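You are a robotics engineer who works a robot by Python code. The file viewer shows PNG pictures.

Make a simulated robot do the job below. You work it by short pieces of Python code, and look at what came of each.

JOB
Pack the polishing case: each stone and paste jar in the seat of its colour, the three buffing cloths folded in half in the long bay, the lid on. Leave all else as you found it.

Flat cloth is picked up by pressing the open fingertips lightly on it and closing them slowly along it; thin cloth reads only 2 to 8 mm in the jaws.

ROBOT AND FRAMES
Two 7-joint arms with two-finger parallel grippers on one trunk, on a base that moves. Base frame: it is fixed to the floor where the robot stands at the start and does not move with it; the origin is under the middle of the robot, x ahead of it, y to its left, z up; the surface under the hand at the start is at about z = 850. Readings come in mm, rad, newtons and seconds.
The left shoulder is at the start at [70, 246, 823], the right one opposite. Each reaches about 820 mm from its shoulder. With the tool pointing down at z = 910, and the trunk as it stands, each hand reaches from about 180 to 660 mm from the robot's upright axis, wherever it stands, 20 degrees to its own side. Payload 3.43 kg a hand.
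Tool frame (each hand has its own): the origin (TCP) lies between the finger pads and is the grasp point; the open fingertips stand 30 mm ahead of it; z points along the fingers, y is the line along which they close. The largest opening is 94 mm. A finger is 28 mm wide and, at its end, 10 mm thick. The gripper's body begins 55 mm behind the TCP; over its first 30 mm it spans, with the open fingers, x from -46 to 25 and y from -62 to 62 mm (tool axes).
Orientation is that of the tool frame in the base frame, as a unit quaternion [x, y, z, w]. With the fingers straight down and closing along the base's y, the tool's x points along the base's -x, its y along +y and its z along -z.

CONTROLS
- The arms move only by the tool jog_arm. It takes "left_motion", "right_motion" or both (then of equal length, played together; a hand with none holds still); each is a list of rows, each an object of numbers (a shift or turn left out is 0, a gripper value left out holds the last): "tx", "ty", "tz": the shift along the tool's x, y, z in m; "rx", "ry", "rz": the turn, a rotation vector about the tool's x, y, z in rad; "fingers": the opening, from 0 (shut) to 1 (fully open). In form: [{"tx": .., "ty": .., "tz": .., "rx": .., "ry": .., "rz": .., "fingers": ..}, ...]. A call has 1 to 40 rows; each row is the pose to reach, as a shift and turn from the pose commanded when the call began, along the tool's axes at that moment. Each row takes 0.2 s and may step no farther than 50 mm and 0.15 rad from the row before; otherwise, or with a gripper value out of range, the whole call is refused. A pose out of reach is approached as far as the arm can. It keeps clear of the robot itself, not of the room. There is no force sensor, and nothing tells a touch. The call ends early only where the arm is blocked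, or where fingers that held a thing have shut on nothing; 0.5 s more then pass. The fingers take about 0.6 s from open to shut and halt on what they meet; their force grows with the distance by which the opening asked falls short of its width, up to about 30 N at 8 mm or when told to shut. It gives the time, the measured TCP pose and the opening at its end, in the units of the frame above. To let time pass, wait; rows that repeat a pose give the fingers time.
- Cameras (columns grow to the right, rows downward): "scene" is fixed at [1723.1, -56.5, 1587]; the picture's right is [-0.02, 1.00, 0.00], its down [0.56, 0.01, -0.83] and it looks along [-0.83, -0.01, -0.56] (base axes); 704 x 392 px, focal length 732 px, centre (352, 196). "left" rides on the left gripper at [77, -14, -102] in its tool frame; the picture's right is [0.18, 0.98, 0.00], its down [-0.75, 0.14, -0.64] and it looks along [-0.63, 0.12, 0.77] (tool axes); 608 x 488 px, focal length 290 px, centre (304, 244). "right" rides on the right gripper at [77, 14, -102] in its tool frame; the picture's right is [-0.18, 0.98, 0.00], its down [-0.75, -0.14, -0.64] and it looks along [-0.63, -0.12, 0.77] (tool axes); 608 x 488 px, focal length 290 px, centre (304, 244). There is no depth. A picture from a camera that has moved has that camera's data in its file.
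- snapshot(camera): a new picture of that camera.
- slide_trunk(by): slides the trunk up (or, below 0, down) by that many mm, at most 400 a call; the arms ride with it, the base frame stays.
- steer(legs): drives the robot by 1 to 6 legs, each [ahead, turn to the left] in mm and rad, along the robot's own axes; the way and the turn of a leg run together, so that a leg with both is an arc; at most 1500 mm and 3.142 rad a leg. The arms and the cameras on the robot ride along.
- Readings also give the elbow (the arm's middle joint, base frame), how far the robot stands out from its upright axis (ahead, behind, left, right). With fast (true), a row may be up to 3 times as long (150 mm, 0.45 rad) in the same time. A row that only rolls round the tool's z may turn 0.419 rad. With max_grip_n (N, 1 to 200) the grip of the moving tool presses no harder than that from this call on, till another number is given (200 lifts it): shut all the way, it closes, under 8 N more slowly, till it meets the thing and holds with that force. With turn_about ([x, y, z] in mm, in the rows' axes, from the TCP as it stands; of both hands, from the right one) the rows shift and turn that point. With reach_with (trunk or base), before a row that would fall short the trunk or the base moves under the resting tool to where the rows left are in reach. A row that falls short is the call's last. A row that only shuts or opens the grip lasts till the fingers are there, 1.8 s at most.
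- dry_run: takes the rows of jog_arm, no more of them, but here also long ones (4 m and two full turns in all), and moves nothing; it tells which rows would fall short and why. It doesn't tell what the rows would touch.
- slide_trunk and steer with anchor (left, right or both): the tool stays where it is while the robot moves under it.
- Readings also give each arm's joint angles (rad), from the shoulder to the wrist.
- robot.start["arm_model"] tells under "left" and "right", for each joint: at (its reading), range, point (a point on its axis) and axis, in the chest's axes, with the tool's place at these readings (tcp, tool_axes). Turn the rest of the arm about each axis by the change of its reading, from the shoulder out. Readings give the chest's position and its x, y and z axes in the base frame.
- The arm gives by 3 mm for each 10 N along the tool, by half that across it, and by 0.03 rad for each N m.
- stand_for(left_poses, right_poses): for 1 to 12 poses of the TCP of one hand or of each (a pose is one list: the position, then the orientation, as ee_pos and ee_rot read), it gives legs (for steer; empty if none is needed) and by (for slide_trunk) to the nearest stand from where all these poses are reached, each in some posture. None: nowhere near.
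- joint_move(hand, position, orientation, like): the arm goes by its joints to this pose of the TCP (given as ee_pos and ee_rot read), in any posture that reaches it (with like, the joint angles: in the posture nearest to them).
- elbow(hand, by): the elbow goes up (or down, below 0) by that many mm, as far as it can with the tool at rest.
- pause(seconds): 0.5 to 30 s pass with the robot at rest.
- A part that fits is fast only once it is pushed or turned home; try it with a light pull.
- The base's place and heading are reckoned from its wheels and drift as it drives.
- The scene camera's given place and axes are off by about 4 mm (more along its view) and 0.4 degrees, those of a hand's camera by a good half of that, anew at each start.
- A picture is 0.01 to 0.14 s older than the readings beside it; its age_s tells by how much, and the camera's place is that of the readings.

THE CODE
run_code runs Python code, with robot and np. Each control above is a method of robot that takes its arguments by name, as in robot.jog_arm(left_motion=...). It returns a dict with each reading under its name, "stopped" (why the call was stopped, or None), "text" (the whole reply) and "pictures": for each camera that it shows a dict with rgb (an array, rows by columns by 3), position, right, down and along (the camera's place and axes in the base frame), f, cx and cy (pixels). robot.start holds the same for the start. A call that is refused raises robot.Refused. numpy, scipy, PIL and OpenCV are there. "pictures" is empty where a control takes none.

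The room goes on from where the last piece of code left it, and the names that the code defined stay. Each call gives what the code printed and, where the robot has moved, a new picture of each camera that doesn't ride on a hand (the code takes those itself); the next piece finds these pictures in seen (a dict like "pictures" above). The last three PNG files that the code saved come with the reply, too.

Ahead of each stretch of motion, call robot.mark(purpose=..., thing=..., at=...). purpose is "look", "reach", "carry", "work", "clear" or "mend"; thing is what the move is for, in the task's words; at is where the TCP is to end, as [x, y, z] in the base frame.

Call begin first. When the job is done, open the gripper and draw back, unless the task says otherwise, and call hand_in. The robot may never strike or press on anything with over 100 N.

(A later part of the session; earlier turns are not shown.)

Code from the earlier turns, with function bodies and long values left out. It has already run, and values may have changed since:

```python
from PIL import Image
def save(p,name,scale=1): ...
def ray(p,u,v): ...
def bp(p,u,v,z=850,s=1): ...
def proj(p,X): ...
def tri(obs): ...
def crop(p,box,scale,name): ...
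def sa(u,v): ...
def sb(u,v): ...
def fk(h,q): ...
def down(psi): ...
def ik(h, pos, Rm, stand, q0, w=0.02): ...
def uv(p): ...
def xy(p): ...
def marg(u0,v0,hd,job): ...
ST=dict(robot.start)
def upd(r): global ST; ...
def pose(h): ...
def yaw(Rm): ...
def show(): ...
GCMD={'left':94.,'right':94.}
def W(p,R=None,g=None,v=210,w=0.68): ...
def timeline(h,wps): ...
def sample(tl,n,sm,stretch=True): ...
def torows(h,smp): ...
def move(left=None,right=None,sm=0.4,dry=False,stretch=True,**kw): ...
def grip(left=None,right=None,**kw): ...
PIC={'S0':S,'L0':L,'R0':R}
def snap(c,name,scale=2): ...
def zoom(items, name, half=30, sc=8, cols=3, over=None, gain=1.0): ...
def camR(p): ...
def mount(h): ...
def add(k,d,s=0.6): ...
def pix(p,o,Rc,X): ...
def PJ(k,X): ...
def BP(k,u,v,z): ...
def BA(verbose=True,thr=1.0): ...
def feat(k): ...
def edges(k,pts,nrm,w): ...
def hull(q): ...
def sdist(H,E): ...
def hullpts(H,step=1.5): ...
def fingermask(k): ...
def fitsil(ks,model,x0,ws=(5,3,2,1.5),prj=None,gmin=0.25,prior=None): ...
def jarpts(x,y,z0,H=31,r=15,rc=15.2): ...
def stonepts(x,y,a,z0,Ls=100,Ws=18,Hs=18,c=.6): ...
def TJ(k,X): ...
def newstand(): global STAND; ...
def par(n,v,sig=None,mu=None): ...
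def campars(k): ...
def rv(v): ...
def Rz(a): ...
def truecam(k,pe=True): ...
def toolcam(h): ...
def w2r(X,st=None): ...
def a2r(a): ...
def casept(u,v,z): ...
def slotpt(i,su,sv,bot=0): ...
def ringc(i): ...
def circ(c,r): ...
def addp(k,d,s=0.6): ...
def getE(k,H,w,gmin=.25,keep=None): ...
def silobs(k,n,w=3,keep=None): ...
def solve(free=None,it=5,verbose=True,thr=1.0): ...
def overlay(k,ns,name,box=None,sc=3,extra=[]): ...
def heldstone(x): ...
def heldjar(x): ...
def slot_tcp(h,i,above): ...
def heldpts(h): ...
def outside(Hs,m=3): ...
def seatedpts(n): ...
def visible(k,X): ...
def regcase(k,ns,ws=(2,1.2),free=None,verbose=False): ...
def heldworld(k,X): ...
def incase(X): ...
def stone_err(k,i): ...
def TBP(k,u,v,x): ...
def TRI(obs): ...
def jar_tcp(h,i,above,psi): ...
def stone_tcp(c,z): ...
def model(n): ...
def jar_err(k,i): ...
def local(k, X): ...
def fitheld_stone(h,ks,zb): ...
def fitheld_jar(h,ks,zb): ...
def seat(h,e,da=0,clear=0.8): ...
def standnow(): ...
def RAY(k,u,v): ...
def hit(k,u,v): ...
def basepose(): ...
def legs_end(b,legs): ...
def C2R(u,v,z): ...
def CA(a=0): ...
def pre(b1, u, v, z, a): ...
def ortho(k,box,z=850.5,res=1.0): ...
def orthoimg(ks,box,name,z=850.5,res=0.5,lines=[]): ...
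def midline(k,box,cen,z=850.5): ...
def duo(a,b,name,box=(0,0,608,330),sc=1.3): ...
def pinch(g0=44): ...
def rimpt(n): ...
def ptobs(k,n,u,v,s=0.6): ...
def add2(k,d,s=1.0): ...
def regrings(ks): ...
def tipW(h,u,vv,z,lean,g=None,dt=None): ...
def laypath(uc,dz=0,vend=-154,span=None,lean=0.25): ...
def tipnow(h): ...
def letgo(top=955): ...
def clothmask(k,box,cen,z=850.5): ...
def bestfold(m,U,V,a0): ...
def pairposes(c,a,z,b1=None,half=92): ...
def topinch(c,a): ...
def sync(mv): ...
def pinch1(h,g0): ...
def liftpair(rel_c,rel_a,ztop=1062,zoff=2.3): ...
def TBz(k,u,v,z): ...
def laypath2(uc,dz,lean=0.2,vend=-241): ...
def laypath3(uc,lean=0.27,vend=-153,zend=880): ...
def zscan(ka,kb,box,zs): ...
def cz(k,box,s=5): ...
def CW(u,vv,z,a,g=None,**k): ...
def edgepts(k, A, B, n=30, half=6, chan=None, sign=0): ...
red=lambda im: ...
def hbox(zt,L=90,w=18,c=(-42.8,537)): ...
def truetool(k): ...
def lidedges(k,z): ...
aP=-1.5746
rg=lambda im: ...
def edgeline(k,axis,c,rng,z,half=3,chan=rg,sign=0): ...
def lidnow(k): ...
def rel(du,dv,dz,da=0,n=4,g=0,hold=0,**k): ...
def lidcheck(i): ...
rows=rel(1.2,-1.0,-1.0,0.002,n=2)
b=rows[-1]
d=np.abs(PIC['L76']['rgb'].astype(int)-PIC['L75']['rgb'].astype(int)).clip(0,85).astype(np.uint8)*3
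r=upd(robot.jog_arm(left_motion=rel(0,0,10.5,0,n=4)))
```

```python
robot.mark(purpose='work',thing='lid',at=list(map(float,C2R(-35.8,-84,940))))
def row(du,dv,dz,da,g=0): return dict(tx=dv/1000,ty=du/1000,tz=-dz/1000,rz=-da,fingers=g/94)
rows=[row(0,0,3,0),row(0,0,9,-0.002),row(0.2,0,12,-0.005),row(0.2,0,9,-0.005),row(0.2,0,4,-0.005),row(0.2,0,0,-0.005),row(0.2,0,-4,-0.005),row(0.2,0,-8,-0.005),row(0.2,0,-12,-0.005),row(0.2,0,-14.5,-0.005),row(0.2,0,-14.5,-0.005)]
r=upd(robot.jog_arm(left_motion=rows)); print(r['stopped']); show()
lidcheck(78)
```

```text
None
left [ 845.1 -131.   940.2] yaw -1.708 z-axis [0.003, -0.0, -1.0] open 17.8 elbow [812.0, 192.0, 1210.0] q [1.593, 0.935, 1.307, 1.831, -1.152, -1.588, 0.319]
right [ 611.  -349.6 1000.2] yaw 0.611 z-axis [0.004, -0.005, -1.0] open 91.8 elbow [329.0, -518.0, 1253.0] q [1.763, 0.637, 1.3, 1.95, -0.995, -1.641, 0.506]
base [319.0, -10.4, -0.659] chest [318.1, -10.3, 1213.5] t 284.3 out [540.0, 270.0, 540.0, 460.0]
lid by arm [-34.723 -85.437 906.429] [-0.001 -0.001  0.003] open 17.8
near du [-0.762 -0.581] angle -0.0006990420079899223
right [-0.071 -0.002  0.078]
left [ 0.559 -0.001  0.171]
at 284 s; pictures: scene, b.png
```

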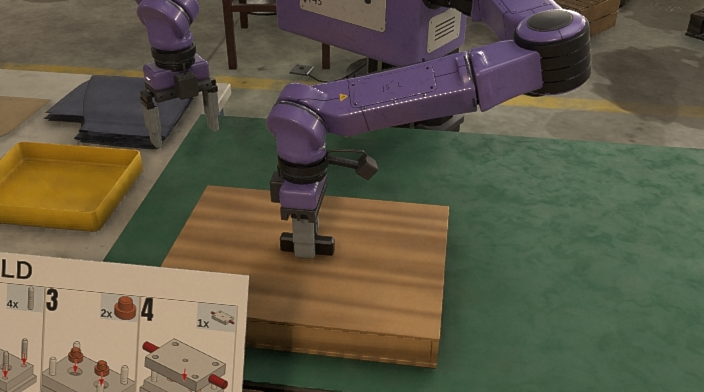

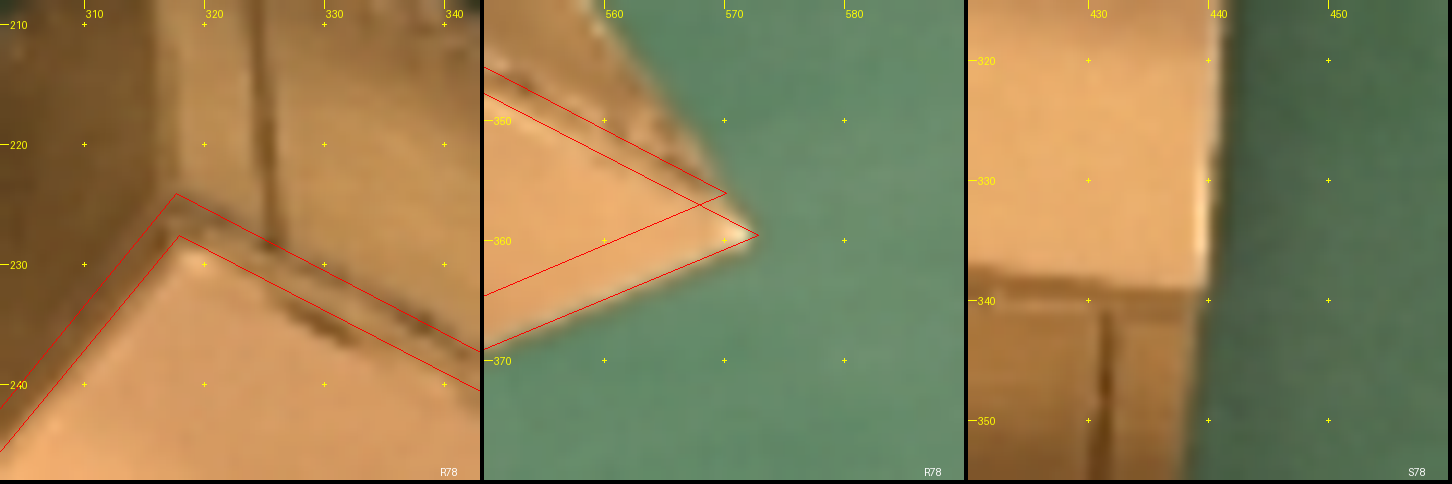

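```python
robot.mark(purpose='clear',thing='lid',at=list(map(float,C2R(-150,20,1040))))
r=upd(robot.jog_arm(left_motion=[row(0,0,6,0),row(0,0,11,0),row(0,0,11,0,30),row(0,0,11.5,0,55),row(0,0,12,0,60)])); GCMD['left']=60
print(ST['left_opening'],tipnow('left'))
move(left=[CW(-35.5,-85,1000,aP,70,v=150),CW(-150,20,1050,aP,94)])
show()
S79=snap('scene','S79',2); L79=snap('left','L79',2); R79=snap('right','R79',0)
zl=906.45
ne=np.array([edgeline('S79','u',-187.5,rg_,zl) for rg_ in((-275,-205),(-70,108))]); ne0=np.array([edgeline('S48','u',-187.5,rg_,901.5) for rg_ in((-275,-205),(-70,108))]); print(ne[:,0]-ne0[:,0])
for nm,cc,rg_ in(('right',-286.5,(-175,-10)),('left',118.5,(-175,105))): print(nm,np.array(edgeline('S79','v',cc,rg_,zl))-np.array(edgeline('S48','v',cc,rg_,901.5))*[1,1,0])
k0=[k for k in PIC if PIC[k]['cam']=='scene'][0]; print(k0)
a=robot.start['pictures']['scene']['rgb']; Image.fromarray(np.concatenate([a,S79['rgb']],0)).resize((1056,1176),Image.BICUBIC).save('a.png')
```

```text
59.8 [-35.313 -85.108 910.8  ]
left [ 746.3  -10.6 1049.3] yaw -1.714 z-axis [0.004, -0.005, -1.0] open 92.0 elbow [750.0, 326.0, 1230.0] q [1.929, 1.445, 1.302, 2.463, -0.853, -1.932, 0.586]
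right [ 612.3 -350.7  999.6] yaw 0.611 z-axis [0.001, -0.002, -1.0] open 91.8 elbow [328.0, -518.0, 1254.0] q [1.761, 0.637, 1.3, 1.95, -0.997, -1.639, 0.504]
base [319.0, -10.5, -0.659] chest [320.0, -11.4, 1214.5] t 288.3 out [500.0, 270.0, 600.0, 460.0]
[-0.745 -0.518]
right [-0.029 -0.002  0.063]
left [ 0.536 -0.001  0.145]
S0
at 288 s; pictures: scene, S79.png, L79.png, a.png
```

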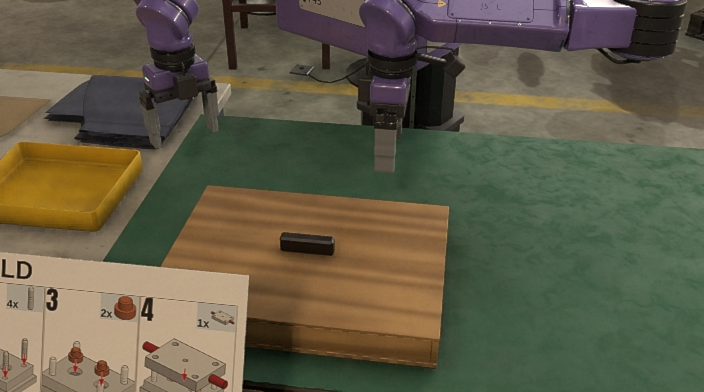

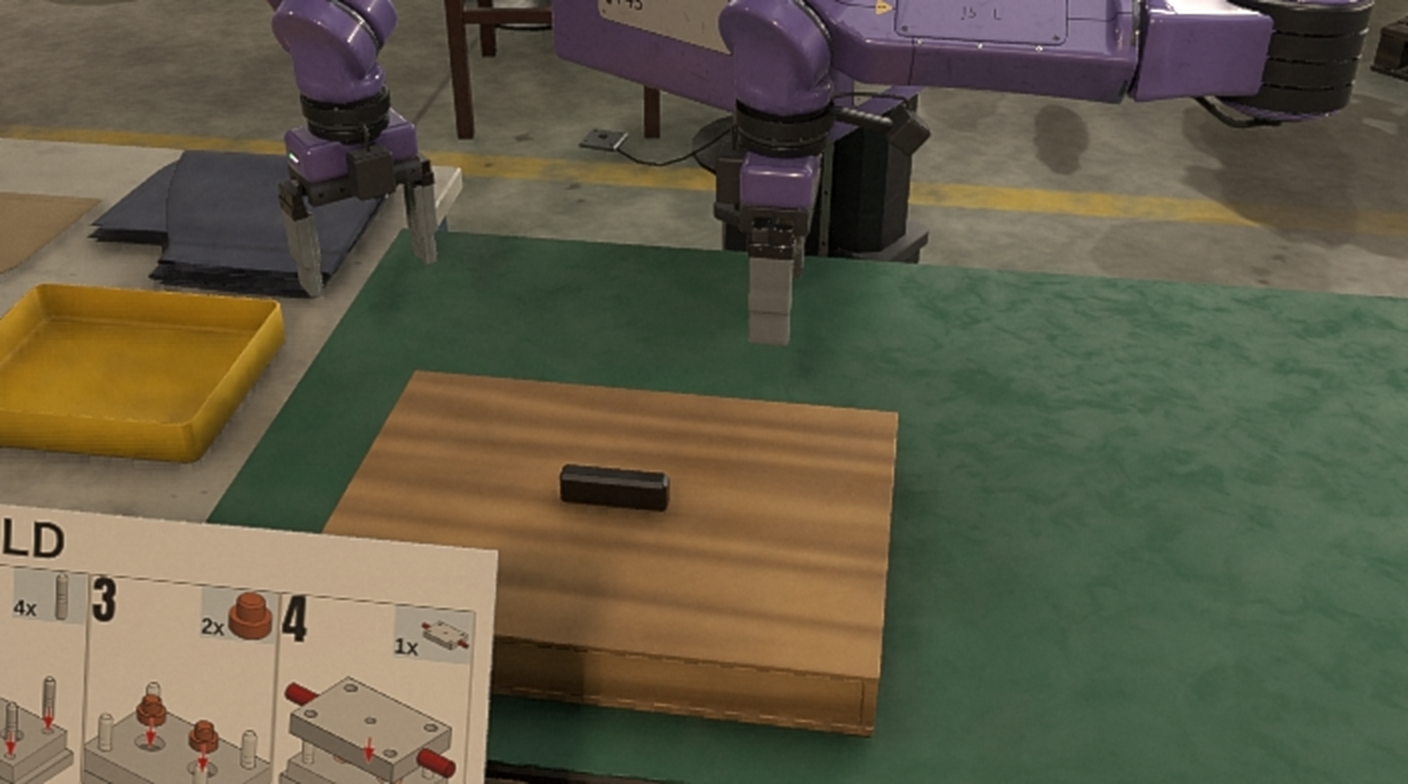

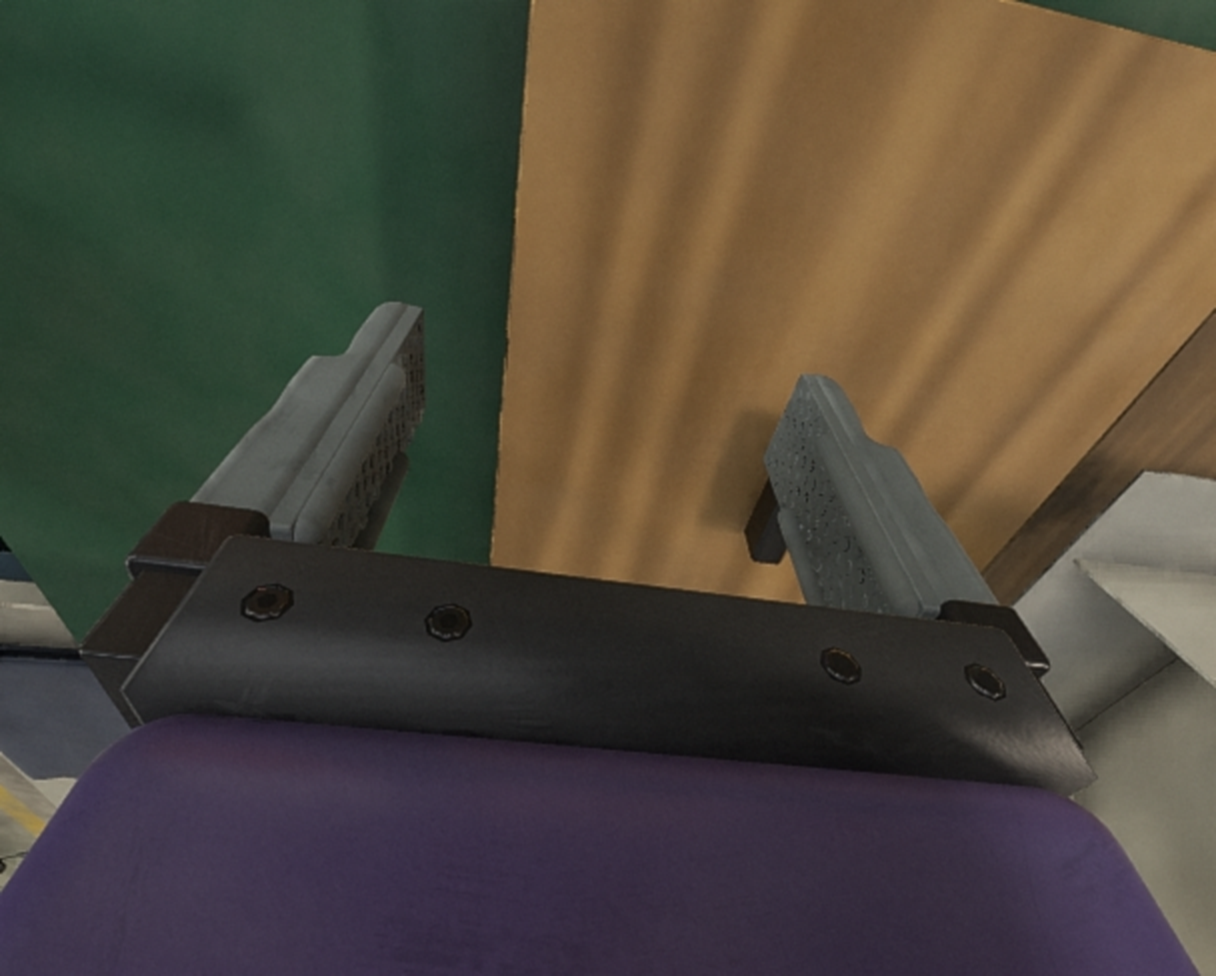

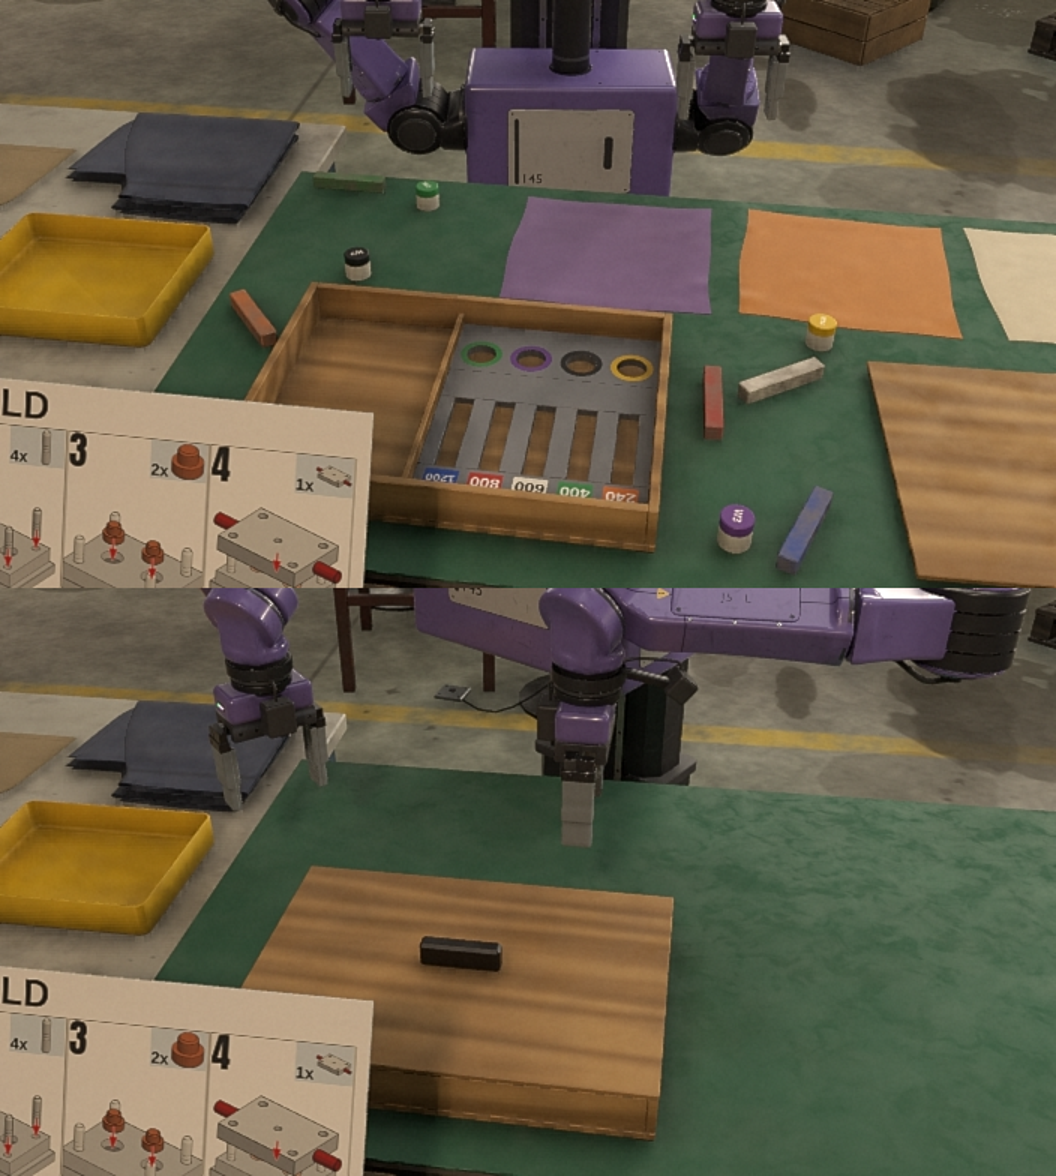

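Request:
hand_in()

```text
Handed in.
```

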